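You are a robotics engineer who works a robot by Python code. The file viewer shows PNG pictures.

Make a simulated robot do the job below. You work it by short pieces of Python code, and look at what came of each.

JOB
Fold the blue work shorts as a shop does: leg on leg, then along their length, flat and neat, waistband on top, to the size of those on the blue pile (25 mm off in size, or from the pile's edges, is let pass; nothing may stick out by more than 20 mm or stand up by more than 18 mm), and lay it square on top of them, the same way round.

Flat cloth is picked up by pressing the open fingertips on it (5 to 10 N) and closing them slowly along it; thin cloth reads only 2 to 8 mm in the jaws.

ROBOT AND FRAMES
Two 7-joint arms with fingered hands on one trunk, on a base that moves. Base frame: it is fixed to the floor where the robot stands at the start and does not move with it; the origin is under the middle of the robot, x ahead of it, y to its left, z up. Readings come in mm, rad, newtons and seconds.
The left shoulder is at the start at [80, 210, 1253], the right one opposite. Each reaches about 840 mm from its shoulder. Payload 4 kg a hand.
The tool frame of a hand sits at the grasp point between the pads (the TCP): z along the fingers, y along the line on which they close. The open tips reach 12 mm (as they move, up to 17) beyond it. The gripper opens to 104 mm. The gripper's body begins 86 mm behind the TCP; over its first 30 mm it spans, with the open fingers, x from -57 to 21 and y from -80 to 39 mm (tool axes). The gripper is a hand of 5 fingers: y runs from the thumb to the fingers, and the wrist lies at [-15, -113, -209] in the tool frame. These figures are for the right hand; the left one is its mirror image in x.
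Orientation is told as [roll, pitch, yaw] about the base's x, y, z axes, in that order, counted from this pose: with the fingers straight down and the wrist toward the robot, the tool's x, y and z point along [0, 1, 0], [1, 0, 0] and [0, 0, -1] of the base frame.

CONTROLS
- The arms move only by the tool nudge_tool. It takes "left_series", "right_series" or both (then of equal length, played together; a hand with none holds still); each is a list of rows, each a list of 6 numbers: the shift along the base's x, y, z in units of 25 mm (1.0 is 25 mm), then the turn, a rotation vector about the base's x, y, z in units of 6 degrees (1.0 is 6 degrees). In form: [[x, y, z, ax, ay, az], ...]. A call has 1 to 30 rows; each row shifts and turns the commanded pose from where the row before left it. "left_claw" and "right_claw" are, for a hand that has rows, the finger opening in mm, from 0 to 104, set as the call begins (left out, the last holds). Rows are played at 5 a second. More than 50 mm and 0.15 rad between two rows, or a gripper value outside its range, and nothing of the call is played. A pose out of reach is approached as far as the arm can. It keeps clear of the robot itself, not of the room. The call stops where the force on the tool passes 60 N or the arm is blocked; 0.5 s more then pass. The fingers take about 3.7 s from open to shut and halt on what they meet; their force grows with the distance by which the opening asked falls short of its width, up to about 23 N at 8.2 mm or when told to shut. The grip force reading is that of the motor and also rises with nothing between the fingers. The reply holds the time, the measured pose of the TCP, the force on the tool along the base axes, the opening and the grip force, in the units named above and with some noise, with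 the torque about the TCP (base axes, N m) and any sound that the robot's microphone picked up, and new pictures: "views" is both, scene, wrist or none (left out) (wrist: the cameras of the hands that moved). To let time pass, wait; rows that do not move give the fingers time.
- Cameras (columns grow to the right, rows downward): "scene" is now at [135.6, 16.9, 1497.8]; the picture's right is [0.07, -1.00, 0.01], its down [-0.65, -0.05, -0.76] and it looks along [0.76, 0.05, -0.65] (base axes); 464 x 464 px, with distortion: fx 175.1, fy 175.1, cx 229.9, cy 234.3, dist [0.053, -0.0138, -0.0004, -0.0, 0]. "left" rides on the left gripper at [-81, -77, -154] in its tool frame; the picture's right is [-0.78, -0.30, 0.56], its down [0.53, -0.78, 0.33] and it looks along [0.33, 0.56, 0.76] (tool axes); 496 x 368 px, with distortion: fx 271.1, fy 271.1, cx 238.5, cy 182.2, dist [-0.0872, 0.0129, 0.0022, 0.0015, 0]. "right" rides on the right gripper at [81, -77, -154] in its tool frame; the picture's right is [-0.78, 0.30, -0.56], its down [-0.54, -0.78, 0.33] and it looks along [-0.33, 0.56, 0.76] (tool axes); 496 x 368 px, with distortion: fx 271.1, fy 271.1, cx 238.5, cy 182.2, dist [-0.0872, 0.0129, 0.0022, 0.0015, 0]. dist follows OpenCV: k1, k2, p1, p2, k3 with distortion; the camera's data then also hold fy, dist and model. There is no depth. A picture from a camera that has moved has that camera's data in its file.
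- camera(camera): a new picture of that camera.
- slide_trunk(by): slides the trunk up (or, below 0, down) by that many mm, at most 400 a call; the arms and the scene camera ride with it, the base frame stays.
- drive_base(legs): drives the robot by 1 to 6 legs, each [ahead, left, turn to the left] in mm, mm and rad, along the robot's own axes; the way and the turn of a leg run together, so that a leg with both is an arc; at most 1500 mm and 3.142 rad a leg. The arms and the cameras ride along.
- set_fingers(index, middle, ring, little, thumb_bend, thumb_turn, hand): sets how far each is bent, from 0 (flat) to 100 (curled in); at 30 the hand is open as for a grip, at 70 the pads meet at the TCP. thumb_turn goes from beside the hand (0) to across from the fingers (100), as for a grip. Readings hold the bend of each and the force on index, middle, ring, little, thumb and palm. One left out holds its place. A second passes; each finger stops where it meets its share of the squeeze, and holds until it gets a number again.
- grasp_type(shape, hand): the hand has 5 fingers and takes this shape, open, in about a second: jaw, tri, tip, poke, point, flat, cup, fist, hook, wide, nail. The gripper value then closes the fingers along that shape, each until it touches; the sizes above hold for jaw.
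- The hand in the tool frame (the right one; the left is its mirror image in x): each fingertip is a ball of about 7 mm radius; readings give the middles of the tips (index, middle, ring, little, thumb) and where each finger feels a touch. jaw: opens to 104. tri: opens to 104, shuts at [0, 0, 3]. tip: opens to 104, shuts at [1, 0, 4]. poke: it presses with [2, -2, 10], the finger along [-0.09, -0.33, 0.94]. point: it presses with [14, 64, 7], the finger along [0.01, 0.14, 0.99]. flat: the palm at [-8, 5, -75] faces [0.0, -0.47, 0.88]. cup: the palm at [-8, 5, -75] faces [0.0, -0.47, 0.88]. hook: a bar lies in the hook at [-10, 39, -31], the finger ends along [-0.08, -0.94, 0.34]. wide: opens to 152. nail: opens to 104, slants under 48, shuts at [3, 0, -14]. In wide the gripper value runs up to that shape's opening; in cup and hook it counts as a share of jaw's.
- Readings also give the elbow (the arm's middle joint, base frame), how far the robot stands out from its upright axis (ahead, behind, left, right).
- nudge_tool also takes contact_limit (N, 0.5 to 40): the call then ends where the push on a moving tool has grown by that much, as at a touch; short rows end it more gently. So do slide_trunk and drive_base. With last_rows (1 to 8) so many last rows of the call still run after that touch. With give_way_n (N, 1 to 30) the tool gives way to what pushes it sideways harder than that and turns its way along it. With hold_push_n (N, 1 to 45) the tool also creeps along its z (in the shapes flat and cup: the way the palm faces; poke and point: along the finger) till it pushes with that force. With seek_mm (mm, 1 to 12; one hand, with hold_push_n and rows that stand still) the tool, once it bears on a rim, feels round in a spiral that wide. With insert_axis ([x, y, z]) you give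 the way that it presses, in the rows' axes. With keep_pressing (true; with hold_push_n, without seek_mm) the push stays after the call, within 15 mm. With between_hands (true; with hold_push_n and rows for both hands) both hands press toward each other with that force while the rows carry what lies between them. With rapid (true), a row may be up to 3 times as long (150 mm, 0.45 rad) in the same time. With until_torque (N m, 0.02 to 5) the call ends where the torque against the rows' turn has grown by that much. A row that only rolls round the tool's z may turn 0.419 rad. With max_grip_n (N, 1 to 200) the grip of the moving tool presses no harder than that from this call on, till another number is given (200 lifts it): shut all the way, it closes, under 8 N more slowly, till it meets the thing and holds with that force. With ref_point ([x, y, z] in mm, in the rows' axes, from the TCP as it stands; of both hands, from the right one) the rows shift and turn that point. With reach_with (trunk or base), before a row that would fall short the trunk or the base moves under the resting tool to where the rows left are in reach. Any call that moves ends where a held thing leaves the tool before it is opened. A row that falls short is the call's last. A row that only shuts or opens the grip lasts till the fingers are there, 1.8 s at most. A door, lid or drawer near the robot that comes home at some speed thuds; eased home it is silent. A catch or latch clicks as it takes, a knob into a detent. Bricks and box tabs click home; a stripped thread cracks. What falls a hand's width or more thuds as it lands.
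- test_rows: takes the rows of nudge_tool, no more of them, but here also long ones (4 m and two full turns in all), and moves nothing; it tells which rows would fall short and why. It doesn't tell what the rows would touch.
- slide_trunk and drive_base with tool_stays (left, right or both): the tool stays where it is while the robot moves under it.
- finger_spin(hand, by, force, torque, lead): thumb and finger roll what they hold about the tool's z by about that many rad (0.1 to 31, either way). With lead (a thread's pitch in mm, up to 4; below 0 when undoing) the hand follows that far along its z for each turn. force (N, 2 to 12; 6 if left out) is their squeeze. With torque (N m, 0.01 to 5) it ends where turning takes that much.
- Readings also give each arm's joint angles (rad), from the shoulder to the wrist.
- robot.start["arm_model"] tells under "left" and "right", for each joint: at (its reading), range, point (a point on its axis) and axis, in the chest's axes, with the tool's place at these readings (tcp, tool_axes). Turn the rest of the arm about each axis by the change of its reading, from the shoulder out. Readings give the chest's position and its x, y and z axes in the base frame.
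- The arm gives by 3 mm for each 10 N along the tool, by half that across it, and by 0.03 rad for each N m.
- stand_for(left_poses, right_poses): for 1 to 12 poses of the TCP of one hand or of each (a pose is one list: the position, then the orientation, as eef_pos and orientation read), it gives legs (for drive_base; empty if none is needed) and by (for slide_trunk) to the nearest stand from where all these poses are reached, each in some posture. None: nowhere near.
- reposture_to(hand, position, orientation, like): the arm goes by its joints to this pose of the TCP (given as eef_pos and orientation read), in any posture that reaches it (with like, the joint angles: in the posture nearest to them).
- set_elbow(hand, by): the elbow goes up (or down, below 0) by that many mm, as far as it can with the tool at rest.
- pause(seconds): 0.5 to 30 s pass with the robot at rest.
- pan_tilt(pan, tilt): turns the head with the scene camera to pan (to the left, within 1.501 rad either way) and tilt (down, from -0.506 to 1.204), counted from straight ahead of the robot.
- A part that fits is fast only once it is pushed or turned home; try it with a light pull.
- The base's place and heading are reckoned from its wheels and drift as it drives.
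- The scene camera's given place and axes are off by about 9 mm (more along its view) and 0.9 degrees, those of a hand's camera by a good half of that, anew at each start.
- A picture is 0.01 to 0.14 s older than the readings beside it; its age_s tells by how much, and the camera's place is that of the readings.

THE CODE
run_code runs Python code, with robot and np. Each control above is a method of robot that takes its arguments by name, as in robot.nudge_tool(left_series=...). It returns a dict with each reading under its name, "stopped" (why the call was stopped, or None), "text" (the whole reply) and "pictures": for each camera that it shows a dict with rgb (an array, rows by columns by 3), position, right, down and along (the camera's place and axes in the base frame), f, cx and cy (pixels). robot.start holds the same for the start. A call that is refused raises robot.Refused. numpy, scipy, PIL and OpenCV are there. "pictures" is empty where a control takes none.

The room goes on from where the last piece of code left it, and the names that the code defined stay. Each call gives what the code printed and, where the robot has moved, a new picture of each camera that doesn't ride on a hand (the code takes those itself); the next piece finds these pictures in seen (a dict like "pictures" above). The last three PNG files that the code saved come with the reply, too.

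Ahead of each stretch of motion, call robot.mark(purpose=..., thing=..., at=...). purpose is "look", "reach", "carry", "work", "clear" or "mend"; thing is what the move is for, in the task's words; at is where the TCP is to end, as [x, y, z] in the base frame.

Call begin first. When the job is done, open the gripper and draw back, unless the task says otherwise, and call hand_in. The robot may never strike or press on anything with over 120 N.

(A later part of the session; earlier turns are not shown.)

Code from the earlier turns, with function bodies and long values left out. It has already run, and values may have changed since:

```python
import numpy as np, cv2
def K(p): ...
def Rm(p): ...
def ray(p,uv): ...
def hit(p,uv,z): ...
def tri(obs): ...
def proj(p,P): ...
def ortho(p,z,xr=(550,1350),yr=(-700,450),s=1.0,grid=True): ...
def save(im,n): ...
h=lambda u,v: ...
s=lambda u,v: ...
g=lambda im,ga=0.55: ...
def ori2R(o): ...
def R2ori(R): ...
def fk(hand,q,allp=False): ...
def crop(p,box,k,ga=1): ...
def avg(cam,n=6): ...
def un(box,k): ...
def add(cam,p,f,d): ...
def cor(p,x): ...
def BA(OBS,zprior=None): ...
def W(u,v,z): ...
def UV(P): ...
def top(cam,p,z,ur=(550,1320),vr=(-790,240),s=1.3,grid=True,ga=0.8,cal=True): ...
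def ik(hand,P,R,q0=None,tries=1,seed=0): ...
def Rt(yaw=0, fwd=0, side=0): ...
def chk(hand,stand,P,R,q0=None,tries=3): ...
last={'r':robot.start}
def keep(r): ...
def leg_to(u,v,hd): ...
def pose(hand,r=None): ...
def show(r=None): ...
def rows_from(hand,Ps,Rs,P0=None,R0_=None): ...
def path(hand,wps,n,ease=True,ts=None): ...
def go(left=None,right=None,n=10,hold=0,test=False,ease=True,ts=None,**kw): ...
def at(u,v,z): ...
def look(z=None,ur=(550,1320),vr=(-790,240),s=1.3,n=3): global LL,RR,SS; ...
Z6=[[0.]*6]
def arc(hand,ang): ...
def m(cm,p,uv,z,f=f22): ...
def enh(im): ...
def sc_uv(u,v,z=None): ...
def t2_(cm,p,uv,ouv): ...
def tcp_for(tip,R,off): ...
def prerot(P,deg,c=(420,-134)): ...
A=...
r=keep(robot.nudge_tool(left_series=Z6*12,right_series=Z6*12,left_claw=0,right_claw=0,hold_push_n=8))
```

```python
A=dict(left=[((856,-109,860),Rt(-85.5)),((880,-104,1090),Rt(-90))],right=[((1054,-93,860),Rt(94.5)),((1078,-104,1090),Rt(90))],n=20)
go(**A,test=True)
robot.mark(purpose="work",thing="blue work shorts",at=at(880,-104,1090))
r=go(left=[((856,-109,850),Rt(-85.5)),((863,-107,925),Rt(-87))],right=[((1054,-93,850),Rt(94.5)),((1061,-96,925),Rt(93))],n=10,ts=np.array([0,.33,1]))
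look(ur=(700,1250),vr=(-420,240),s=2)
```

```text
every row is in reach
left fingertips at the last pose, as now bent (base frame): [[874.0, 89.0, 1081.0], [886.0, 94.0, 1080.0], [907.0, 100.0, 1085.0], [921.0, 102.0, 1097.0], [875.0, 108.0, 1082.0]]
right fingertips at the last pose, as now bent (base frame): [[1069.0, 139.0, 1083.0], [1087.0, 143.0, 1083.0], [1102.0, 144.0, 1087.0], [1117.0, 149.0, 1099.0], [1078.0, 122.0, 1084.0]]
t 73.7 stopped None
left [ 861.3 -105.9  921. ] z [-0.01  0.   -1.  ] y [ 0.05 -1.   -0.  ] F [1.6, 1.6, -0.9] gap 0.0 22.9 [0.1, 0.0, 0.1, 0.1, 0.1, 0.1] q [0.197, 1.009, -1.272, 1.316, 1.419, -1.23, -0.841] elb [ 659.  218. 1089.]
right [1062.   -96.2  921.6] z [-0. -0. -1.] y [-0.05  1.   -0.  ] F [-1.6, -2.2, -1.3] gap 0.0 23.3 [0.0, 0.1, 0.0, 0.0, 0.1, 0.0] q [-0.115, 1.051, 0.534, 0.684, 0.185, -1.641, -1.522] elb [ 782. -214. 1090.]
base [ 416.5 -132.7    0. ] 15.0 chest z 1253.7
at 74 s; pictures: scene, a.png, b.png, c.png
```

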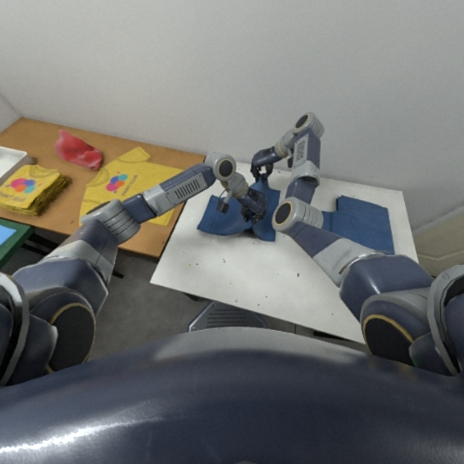

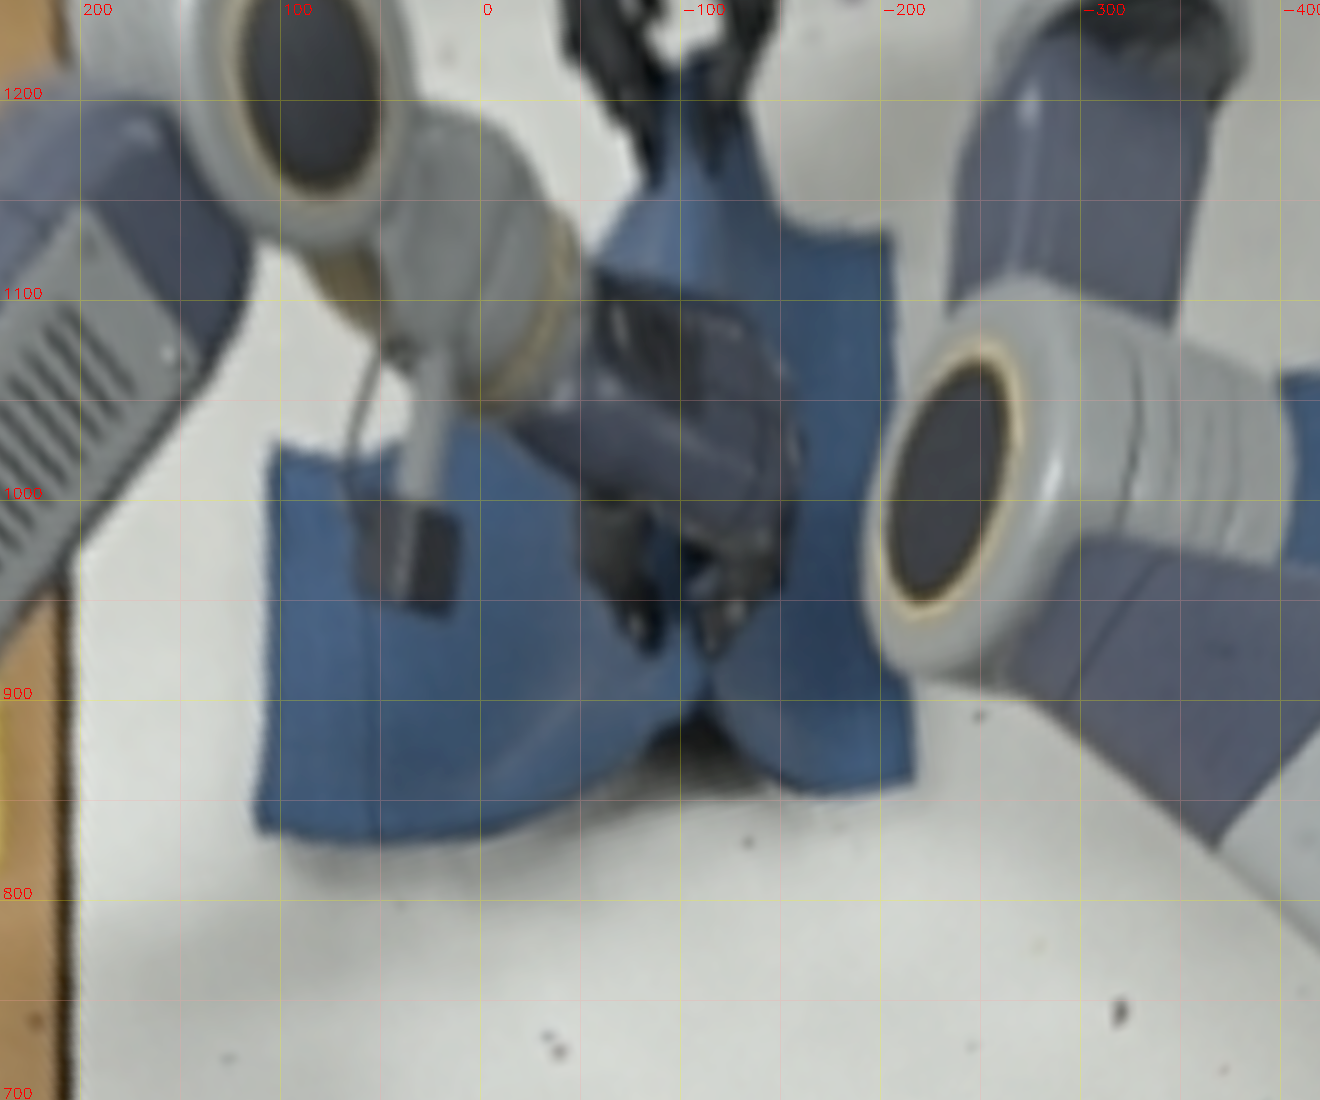

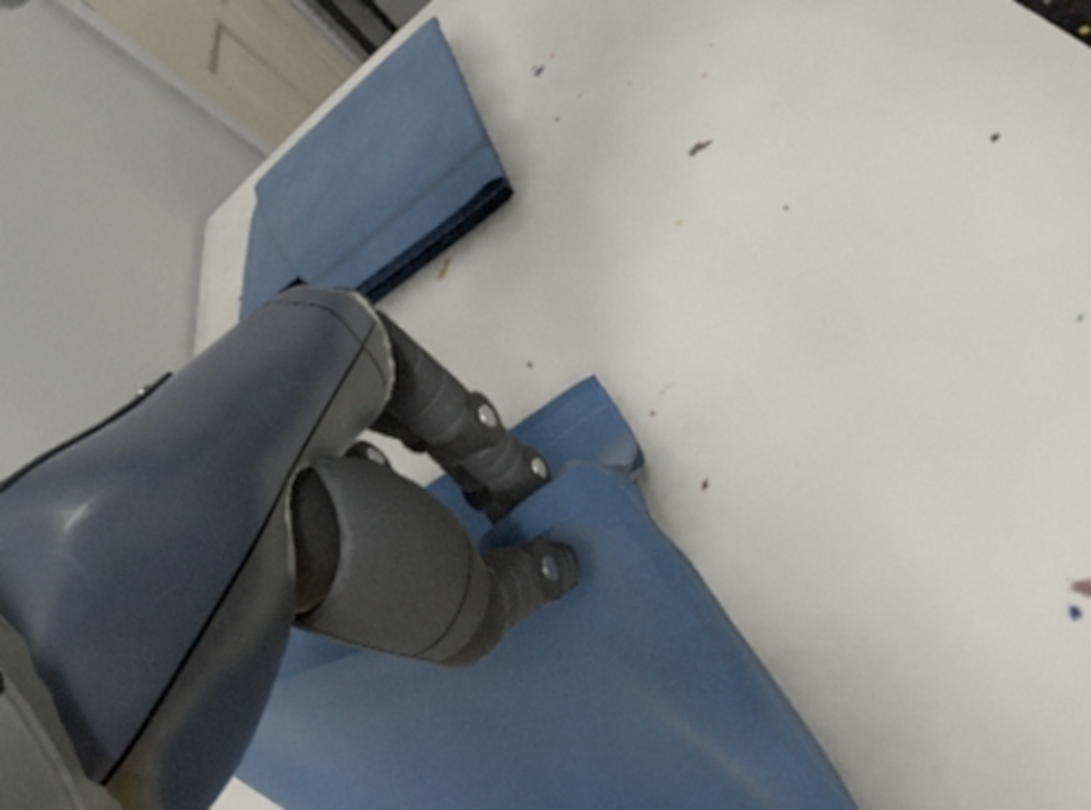

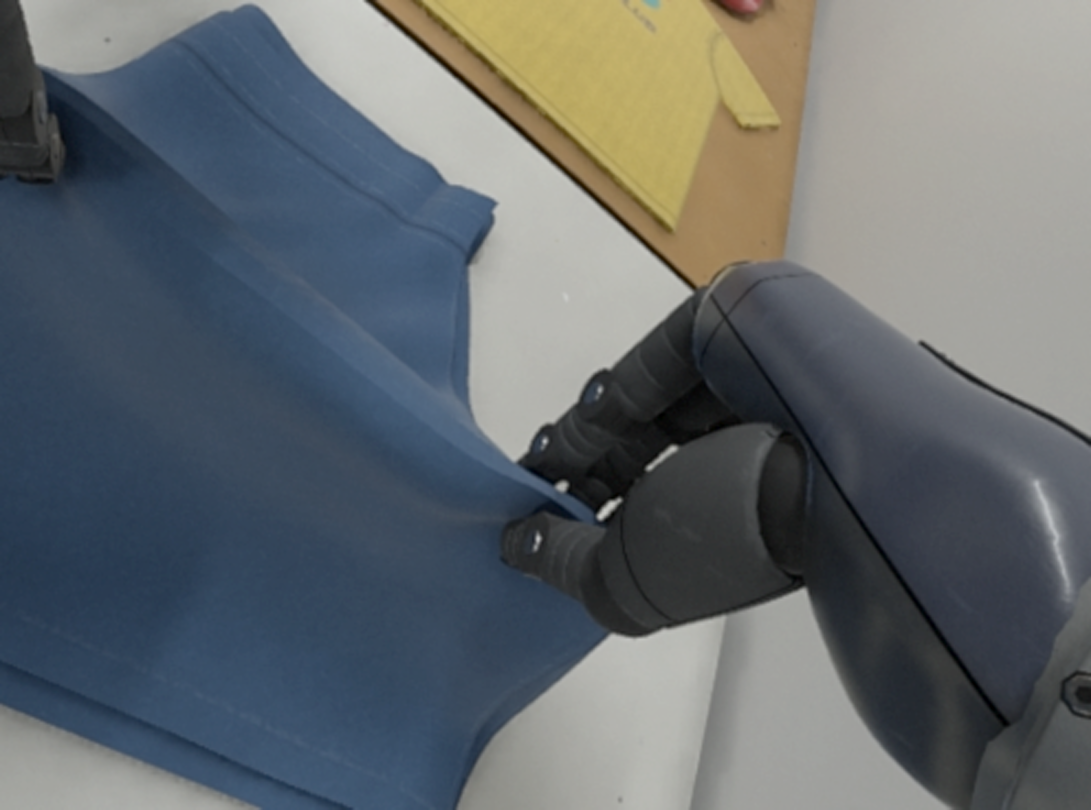

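```python
A=dict(left=[((874,-95,1010),Rt(-89)),((886,-77,1100),Rt(-90))],right=[((1072,-92,1010),Rt(91)),((1084,-77,1100),Rt(90))],n=15,ts=np.array([0,.5,1]))
go(**A,test=True)
robot.mark(purpose="carry",thing="blue work shorts",at=at(886,-77,1100))
r=go(**A)
look(ur=(700,1400),vr=(-720,140),s=1.5)
```

```text
every row is in reach
left fingertips at the last pose, as now bent (base frame): [[875.0, 117.0, 1095.0], [888.0, 121.0, 1095.0], [908.0, 128.0, 1100.0], [923.0, 129.0, 1112.0], [876.0, 135.0, 1096.0]]
right fingertips at the last pose, as now bent (base frame): [[1067.0, 168.0, 1096.0], [1086.0, 171.0, 1095.0], [1101.0, 172.0, 1100.0], [1115.0, 177.0, 1112.0], [1076.0, 151.0, 1097.0]]
t 77.4 stopped None
left [ 886.2  -77.1 1099.6] z [-0.  0. -1.] y [ 0. -1. -0.] F [0.9, 0.1, -0.7] gap 0.0 23.0 [0.0, 0.0, 0.0, 0.0, 0.1, 0.0] q [0.159, 1.365, -1.042, 1.265, 1.656, -1.541, -0.766] elb [ 702.  225. 1182.]
right [1084.2  -77.  1099.9] z [ 0. -0. -1.] y [0. 1. 0.] F [-0.3, 0.3, -1.1] gap 0.0 23.0 [0.0, 0.0, 0.0, 0.1, 0.0, 0.0] q [-0.105, 1.4, 0.475, 0.62, 0.161, -1.82, -1.283] elb [ 822. -202. 1184.]
base [ 416.5 -132.7    0. ] 15.0 chest z 1252.7
at 78 s; pictures: scene, a.png, b.png, c.png
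```

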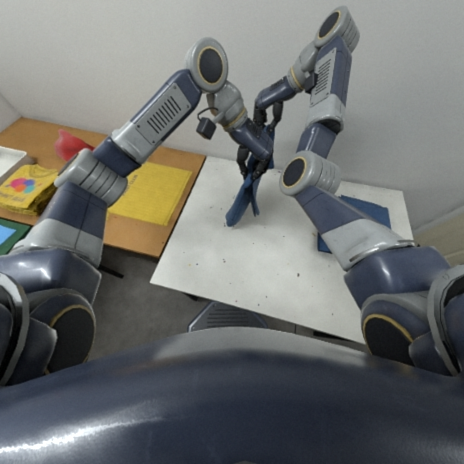

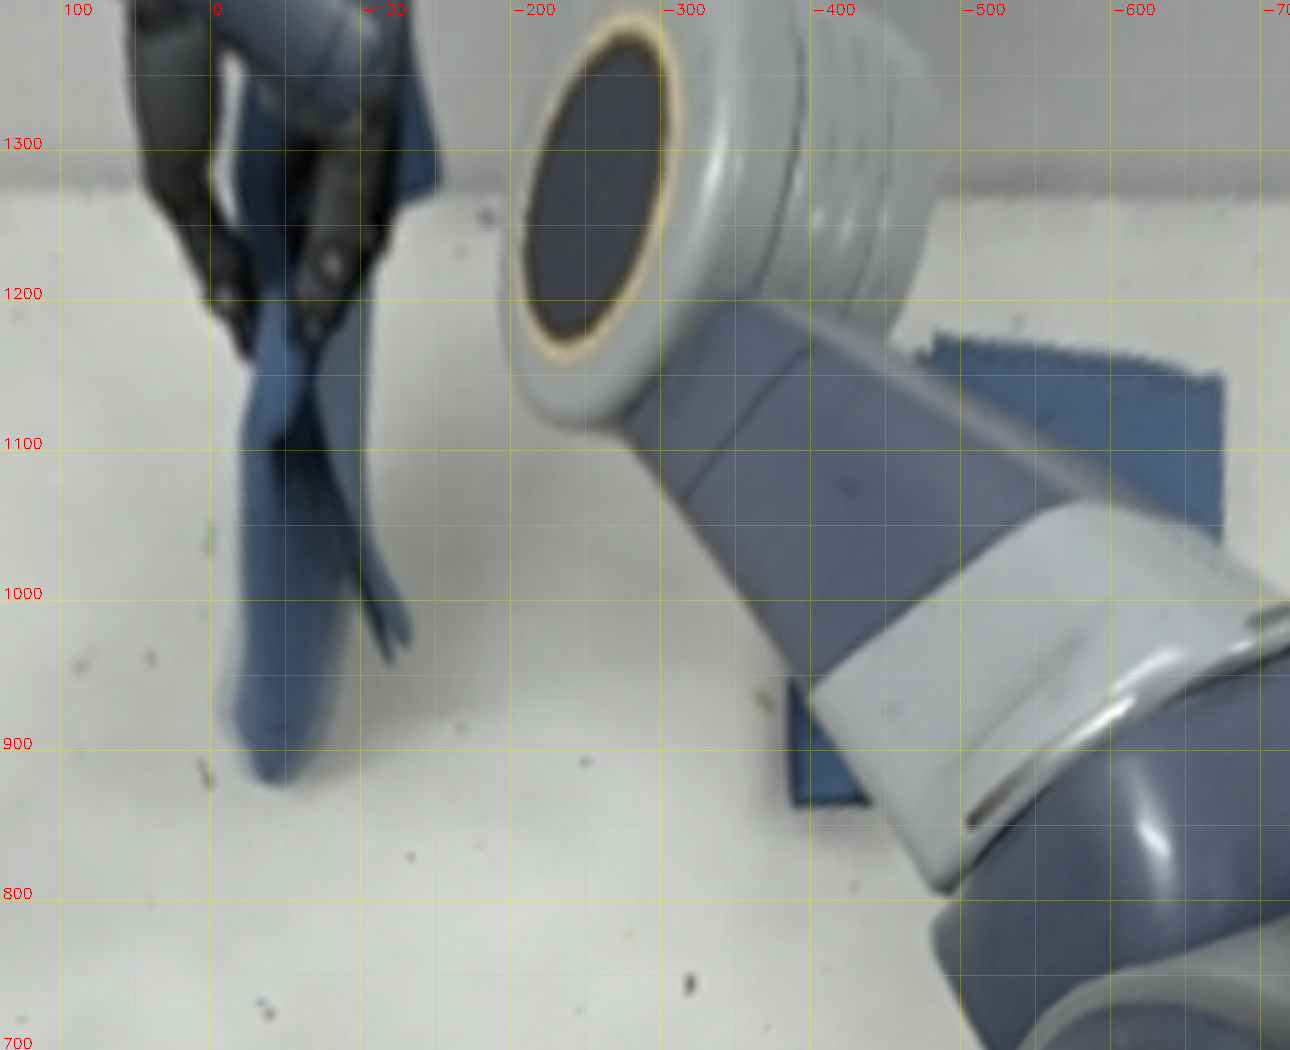

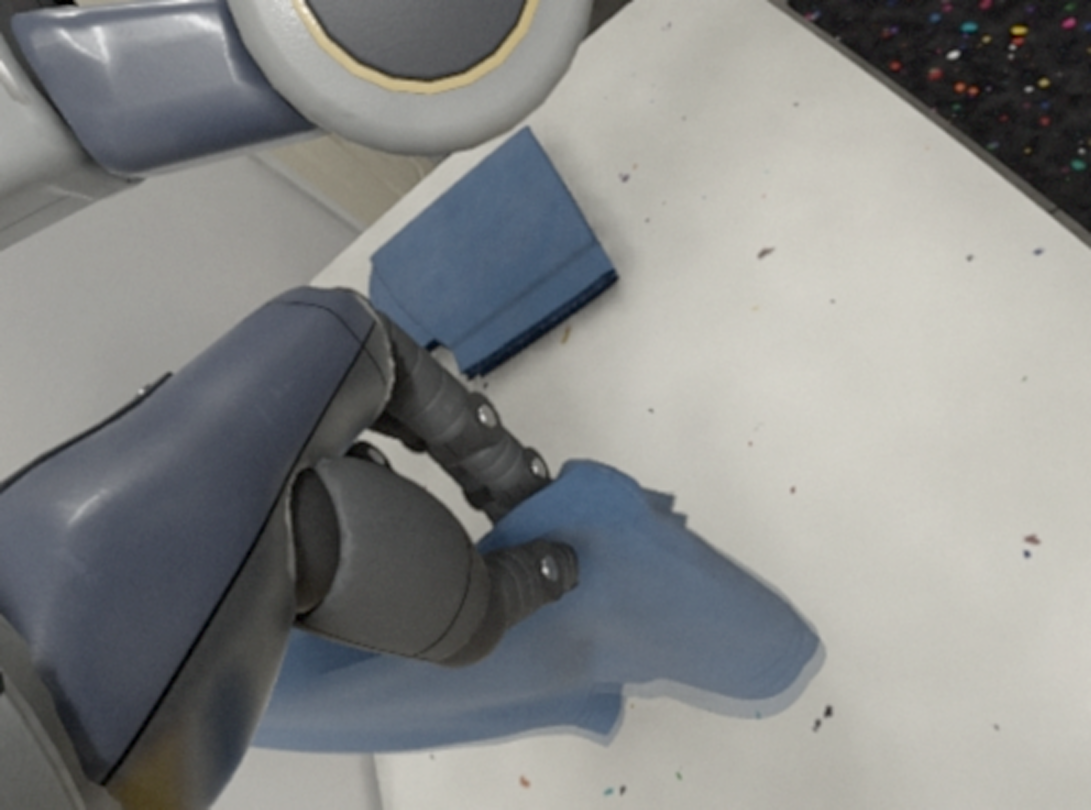

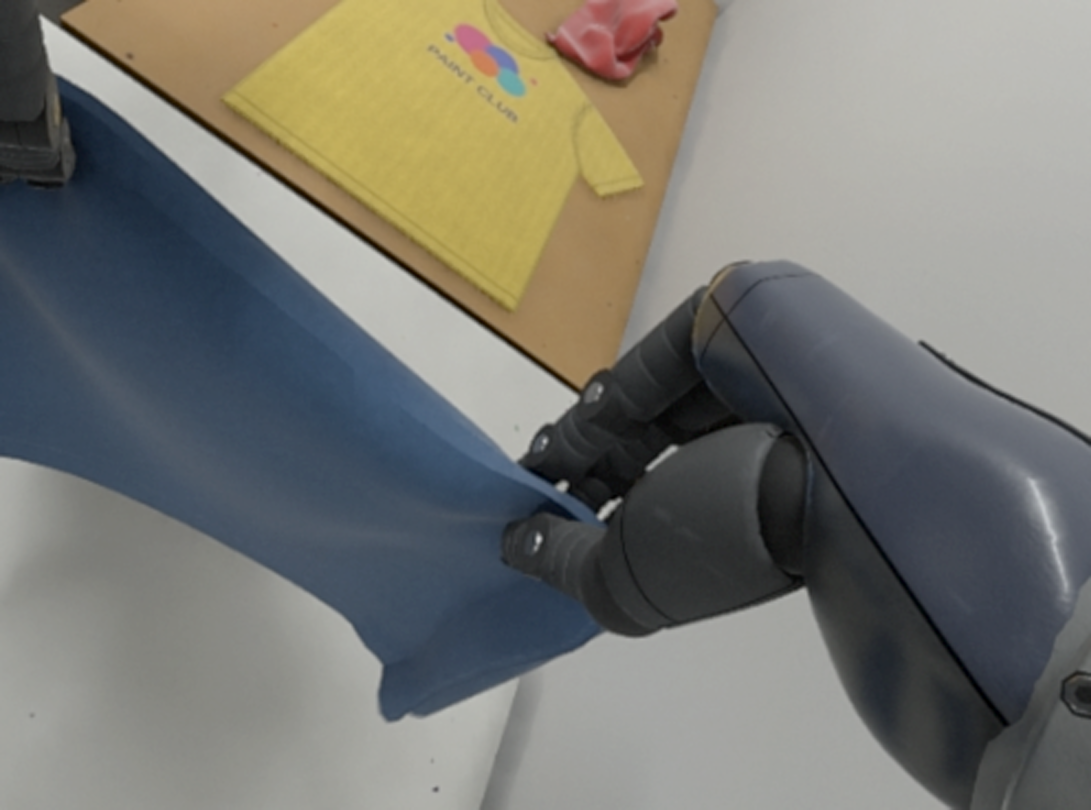

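```python
robot.mark(purpose="carry",thing="blue work shorts",at=at(890,-389,1100))
r=keep(robot.drive_base(legs=[leg_to(420,-445,15)]));show()
r=keep(robot.pause(seconds=1.0))
look(ur=(560,1400),vr=(-800,140),s=1.3)
```

```text
t 80.9 stopped None
left [ 889.3 -388.6 1099.5] z [-0.  0. -1.] y [ 0.01 -1.   -0.  ] F [0.1, 0.6, -0.7] gap 0.0 23.2 [0.0, 0.0, 0.0, 0.1, 0.0, 0.0] q [0.159, 1.365, -1.044, 1.265, 1.656, -1.541, -0.766] elb [ 704.  -87. 1182.]
right [1087.6 -387.7 1099.6] z [ 0.  0. -1.] y [-0.  1.  0.] F [-0.4, -1.5, 0.6] gap 0.0 22.9 [0.1, 0.0, 0.0, 0.1, 0.0, 0.0] q [-0.105, 1.4, 0.476, 0.62, 0.162, -1.82, -1.283] elb [ 826. -514. 1184.]
base [ 424.9 -445.6    0. ] 15.3 chest z 1252.7
at 83 s; pictures: scene, a.png, b.png, c.png
```

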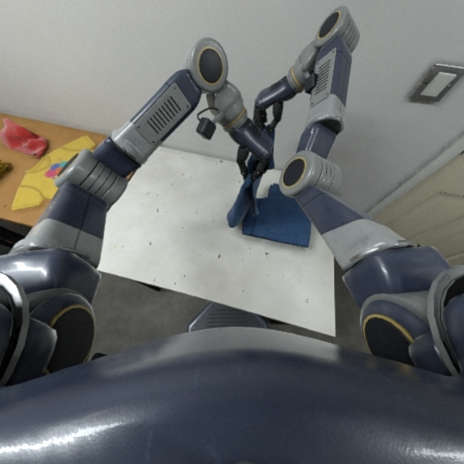

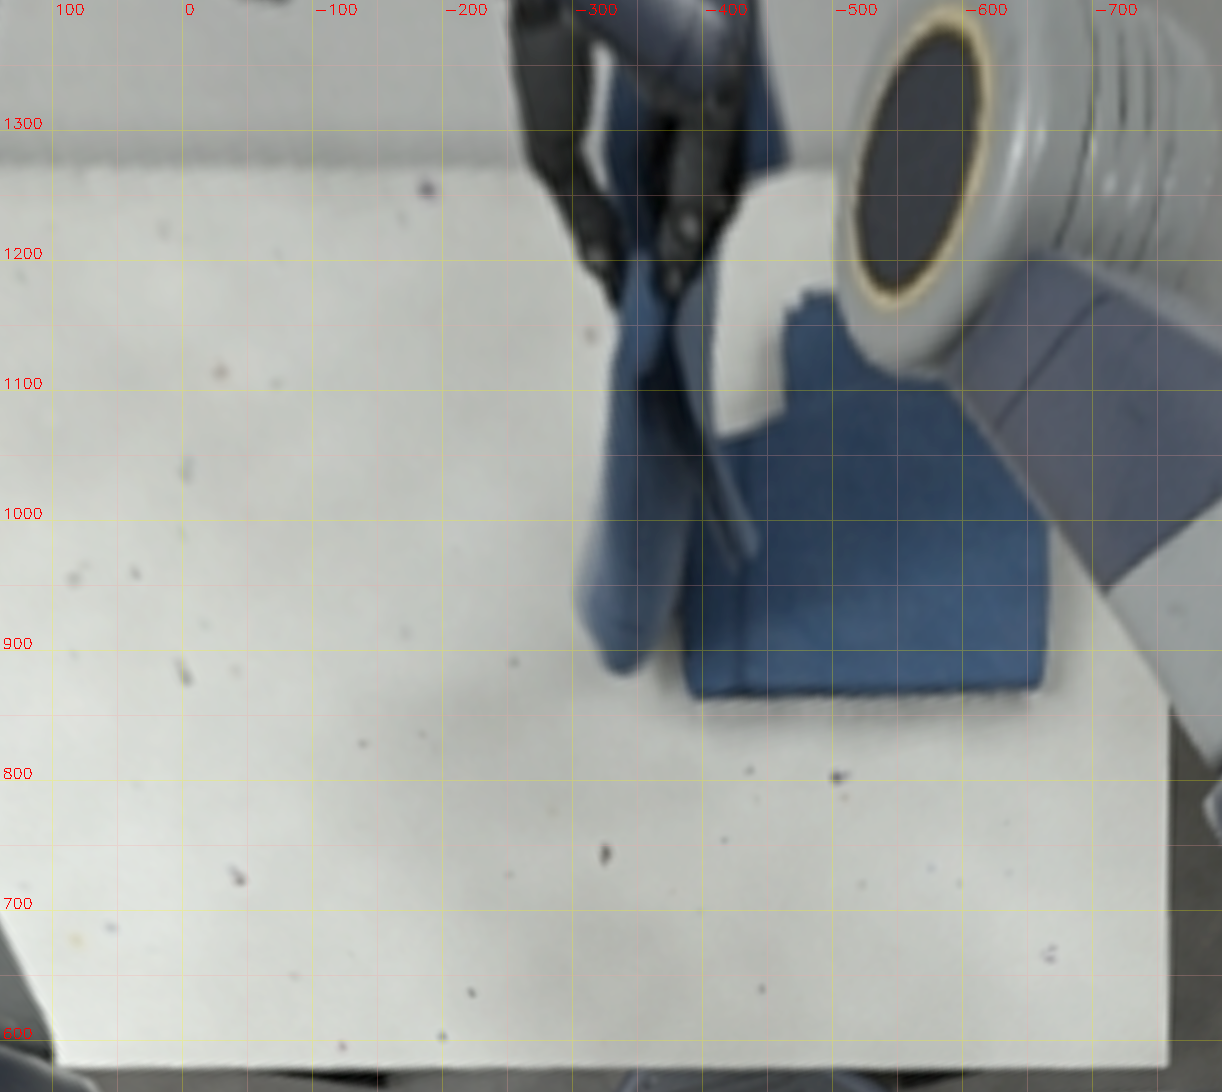

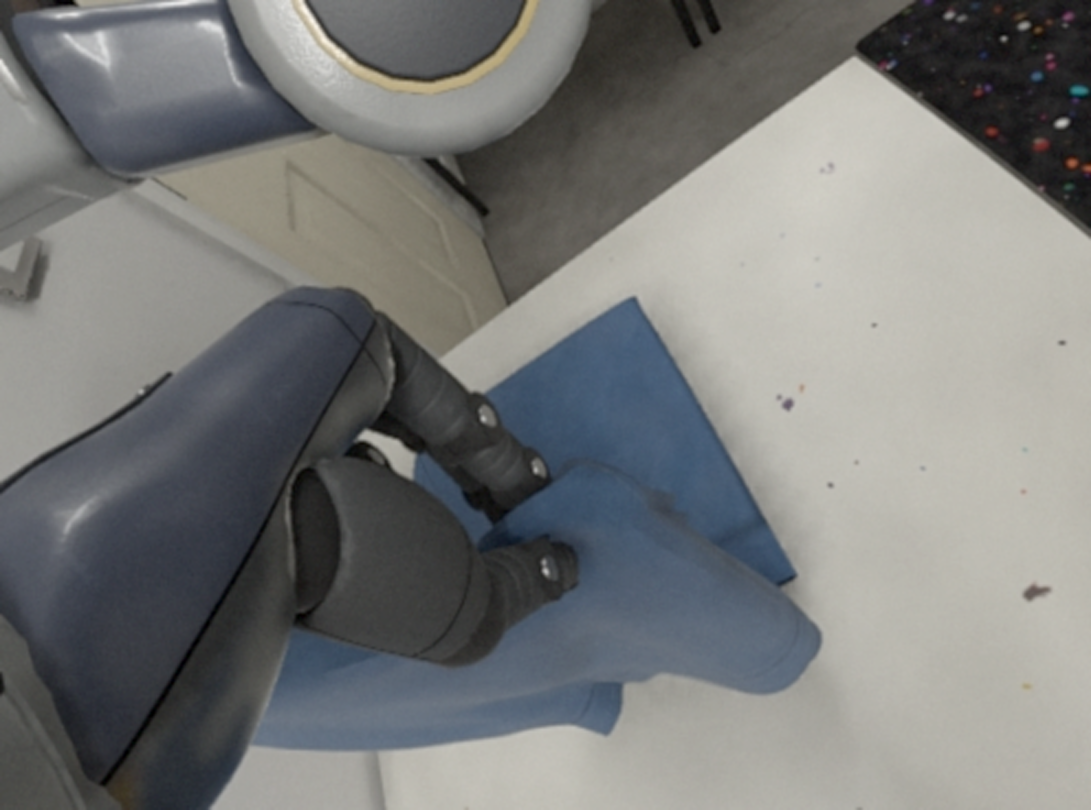

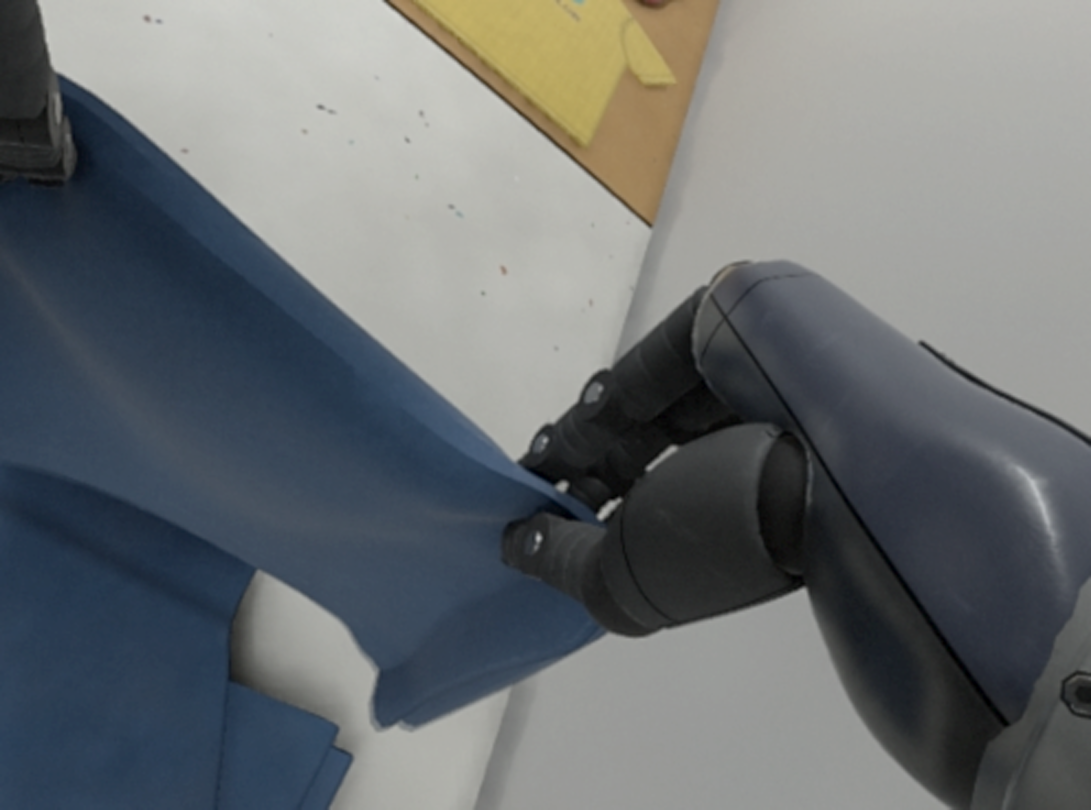

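```python
SS=avg('scene',6);LL=avg('left',3);RR=avg('right',3)
S7,L7,R7=SS,LL,RR
print('waist near',t2_('left',LL,(800,670),(882,-338)))
print('pile near right',t2_('left',LL,(635,297),(871,-662)))
print('pile near left',t2_('left',LL,(794,574),(864,-392)))
print('pile hem',t2_('right',RR,(337,725),(1177,-478)),t2_('right',RR,(354,754),(1162,-465)))
print('hem out hang',t2_('right',RR,(383,728),(1275,-467)))
save(top('left',LL,826,(800,1250),(-760,-280),2.2),'a.png');save(top('right',RR,826,(800,1250),(-760,-280),2.2),'b.png');save(top('scene',SS,826,(800,1250),(-760,-280),2.2),'c.png')
```

```text
waist near (array([ 887.8, -337.6,  800.1]), array([0.9, 0.9]))
pile near right (array([ 860. , -654.5,  831.2]), array([0.5, 0.5]))
pile near left (array([ 859.5, -392.2,  818.3]), array([0.2, 0.2]))
pile hem (array([1137.2, -469.7,  850.4]), array([4.8, 4.8])) (array([1176.9, -471.8,  794.2]), array([5.7, 5.7]))
hem out hang (array([1134.5, -458.6,  931.6]), array([0.2, 0.2]))
at 85 s; pictures: a.png, b.png, c.png
```

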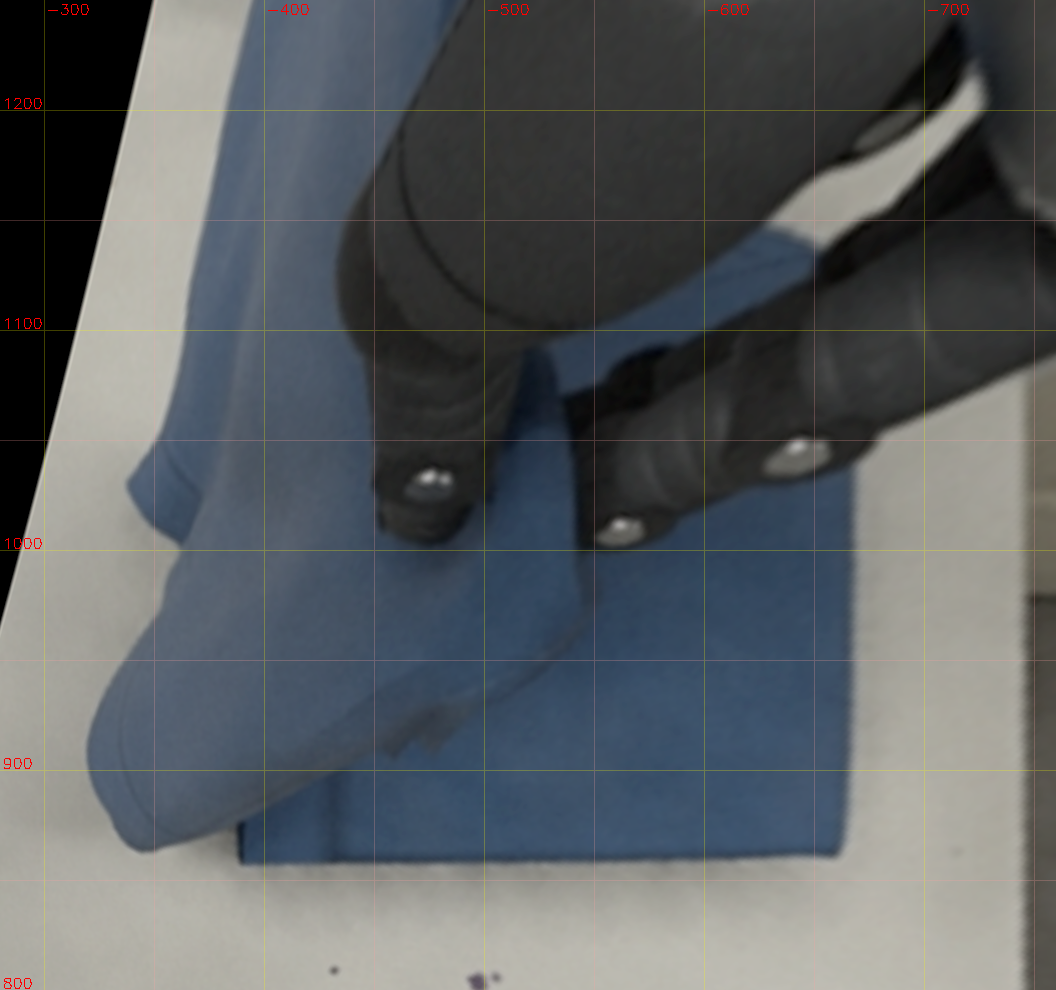

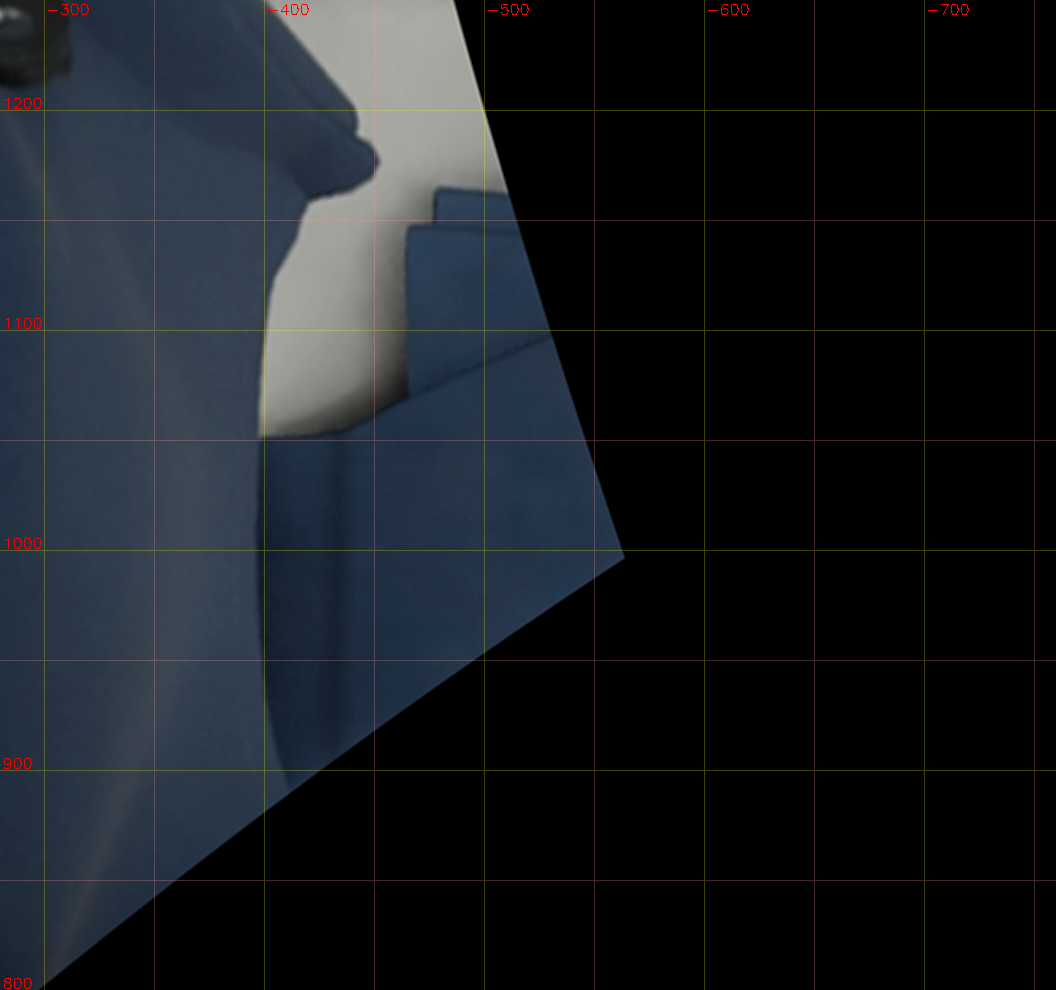

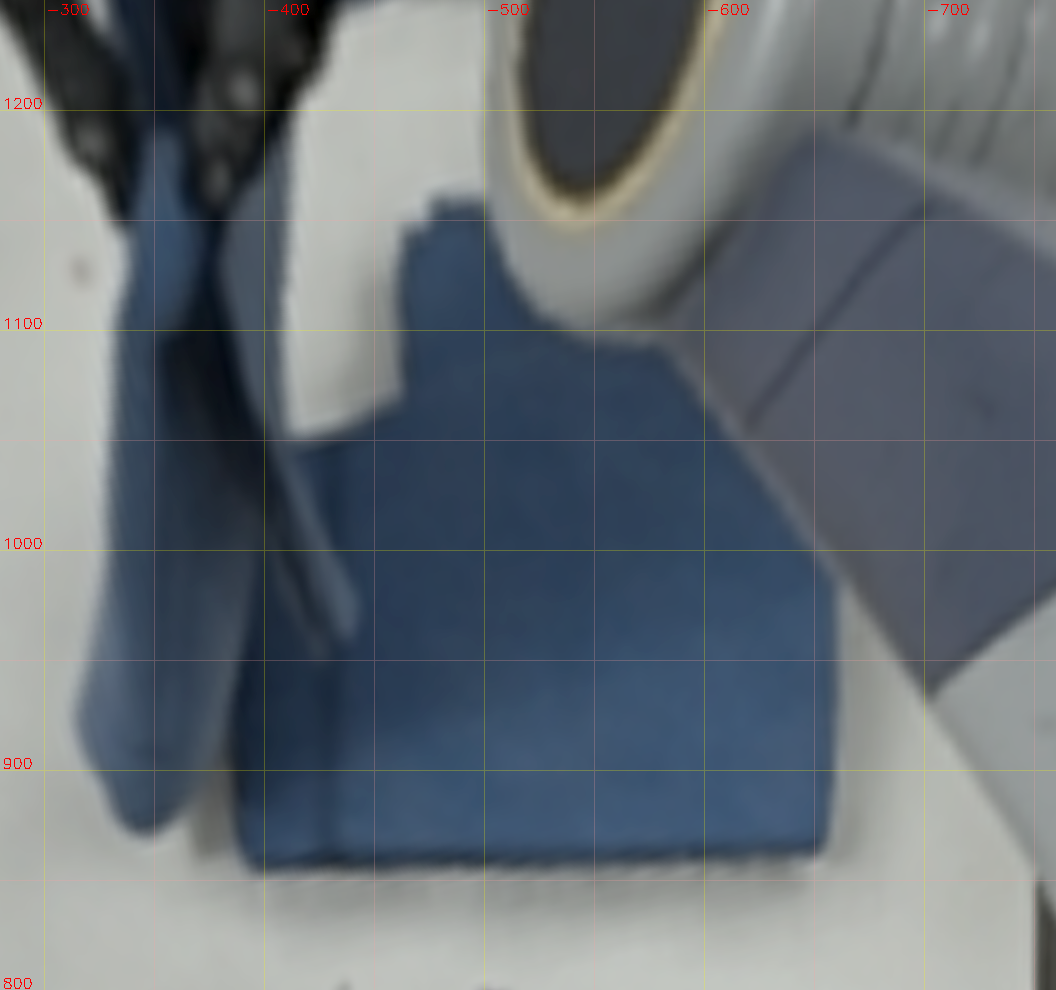

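```python
UL,UR=889,1087
def both(wps):
    return dict(left=[((UL,v,z),Rt(-90,0,sd)) for v,z,sd in wps],right=[((UR,v,z),Rt(90,0,sd)) for v,z,sd in wps])
go(**both([(-252,1112,20)]),n=10,test=True)
for v,z,sd in [(-252,1062,20),(-335,988,16),(-400,984,10),(-490,975,5),(-560,905,0),(-635,848,0),(-635,848,10)]:
    st_=(425,-445.6,15.3,-52)
    print(v,z,sd,chk('left',st_,(UL,v,z),Rt(-90,0,sd),last['r']['left_joint angles'])[:3],chk('right',st_,(UR,v,z),Rt(90,0,sd),last['r']['right_joint angles'])[:3])
```

```text
every row is in reach
left fingertips at the last pose, as now bent (base frame): [[917.0, -52.0, 1107.0], [929.0, -48.0, 1106.0], [950.0, -43.0, 1112.0], [965.0, -45.0, 1123.0], [918.0, -35.0, 1114.0]]
right fingertips at the last pose, as now bent (base frame): [[1108.0, -2.0, 1109.0], [1127.0, 2.0, 1108.0], [1143.0, 1.0, 1112.0], [1158.0, 2.0, 1124.0], [1117.0, -18.0, 1104.0]]
-252 1062 20 (np.float64(0.0), 461, array([ 0.31,  1.5 , -1.12,  1.26,  1.61, -1.79, -0.87])) (np.float64(0.0), 572, array([-0.22,  1.4 ,  0.63,  0.49,  0.32, -1.54, -1.27]))
-335 988 16 (np.float64(0.0), 457, array([ 0.18,  1.35, -1.2 ,  1.28,  1.52, -1.59, -0.78])) (np.float64(0.0), 553, array([-0.15,  1.21,  0.63,  0.67,  0.33, -1.67, -1.39]))
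-400 984 10 (np.float64(0.0), 464, array([ 0.07,  1.32, -1.19,  1.24,  1.53, -1.49, -0.73])) (np.float64(0.0), 544, array([-0.07,  1.19,  0.59,  0.74,  0.27, -1.79, -1.42]))
-490 975 5 (np.float64(0.0), 486, array([-0.13,  1.31, -1.18,  1.13,  1.52, -1.35, -0.68])) (np.float64(0.0), 539, array([ 0.07,  1.18,  0.55,  0.78,  0.23, -1.92, -1.51]))
-560 905 0 (np.float64(0.0), 514, array([-0.29,  1.19, -1.19,  0.96,  1.48, -1.14, -0.77])) (np.float64(0.0), 548, array([ 0.19,  1.09,  0.51,  0.72,  0.19, -1.85, -1.68]))
-635 848 0 (np.float64(0.0), 564, array([-0.59,  1.18, -1.15,  0.58,  1.52, -1.  , -0.9 ])) (np.float64(0.0), 572, array([ 0.38,  1.09,  0.5 ,  0.5 ,  0.17, -1.75, -1.86]))
-635 848 10 (np.float64(0.0), 581, array([-0.74,  1.28, -1.2 ,  0.38,  1.49, -1.09, -0.86])) (np.float64(0.0), 586, array([ 0.47,  1.15,  0.56,  0.32,  0.24, -1.73, -1.94]))
at 85 s; pictures: scene
```

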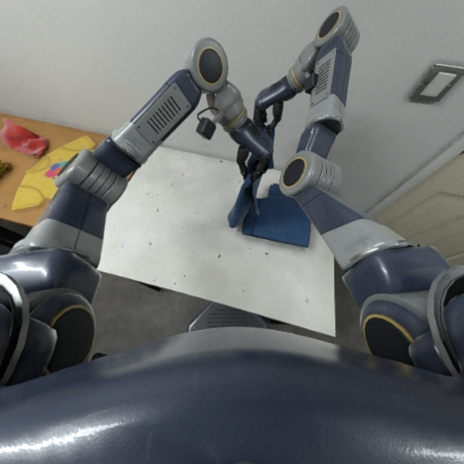

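```python
robot.mark(purpose="carry",thing="blue work shorts",at=at(UL,-252,1062))
r=go(**both([(-252,1112,20)]),n=12)
r=keep(robot.slide_trunk(by=-50));show()
look(ur=(700,1400),vr=(-720,-20),s=1.5,n=1)
```

```text
t 89.0 stopped None
left [ 888.3 -252.6 1111.4] z [ 0.    0.34 -0.94] y [ 0.   -0.94 -0.34] F [1.7, 0.0, -1.0] gap 0.0 23.2 [0.0, 0.1, 0.0, 0.0, 0.0, 0.0] q [0.311, 1.501, -1.107, 1.257, 1.588, -1.798, -0.874] elb [ 686.  -45. 1224.]
right [1086.  -252.7 1112.1] z [-0.    0.34 -0.94] y [-0.    0.94  0.34] F [-0.8, -0.9, -2.3] gap 0.0 23.3 [0.0, 0.0, 0.0, 0.0, 0.0, 0.0] q [-0.211, 1.419, 0.616, 0.452, 0.337, -1.513, -1.276] elb [ 812. -483. 1192.]
base [ 424.9 -445.6    0. ] 15.3 chest z 1253.5
t 90.3 stopped None
left [ 887.8 -252.6 1062.2] z [ 0.    0.34 -0.94] y [ 0.   -0.94 -0.34] F [0.0, -0.1, -0.6] gap 0.0 22.4 [0.0, 0.0, 0.1, 0.1, 0.0, 0.0] q [0.314, 1.515, -1.119, 1.255, 1.604, -1.791, -0.873] elb [ 686.  -44. 1177.]
right [1085.3 -252.4 1062.7] z [-0.    0.34 -0.94] y [-0.    0.94  0.34] F [-0.1, -0.7, -1.4] gap 0.0 22.8 [0.0, 0.1, 0.0, 0.0, 0.0, 0.0] q [-0.218, 1.424, 0.641, 0.456, 0.314, -1.517, -1.278] elb [ 811. -481. 1142.]
base [ 424.9 -445.6    0. ] 15.3 chest z 1202.2
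at 91 s; pictures: scene, a.png, b.png, c.png
```

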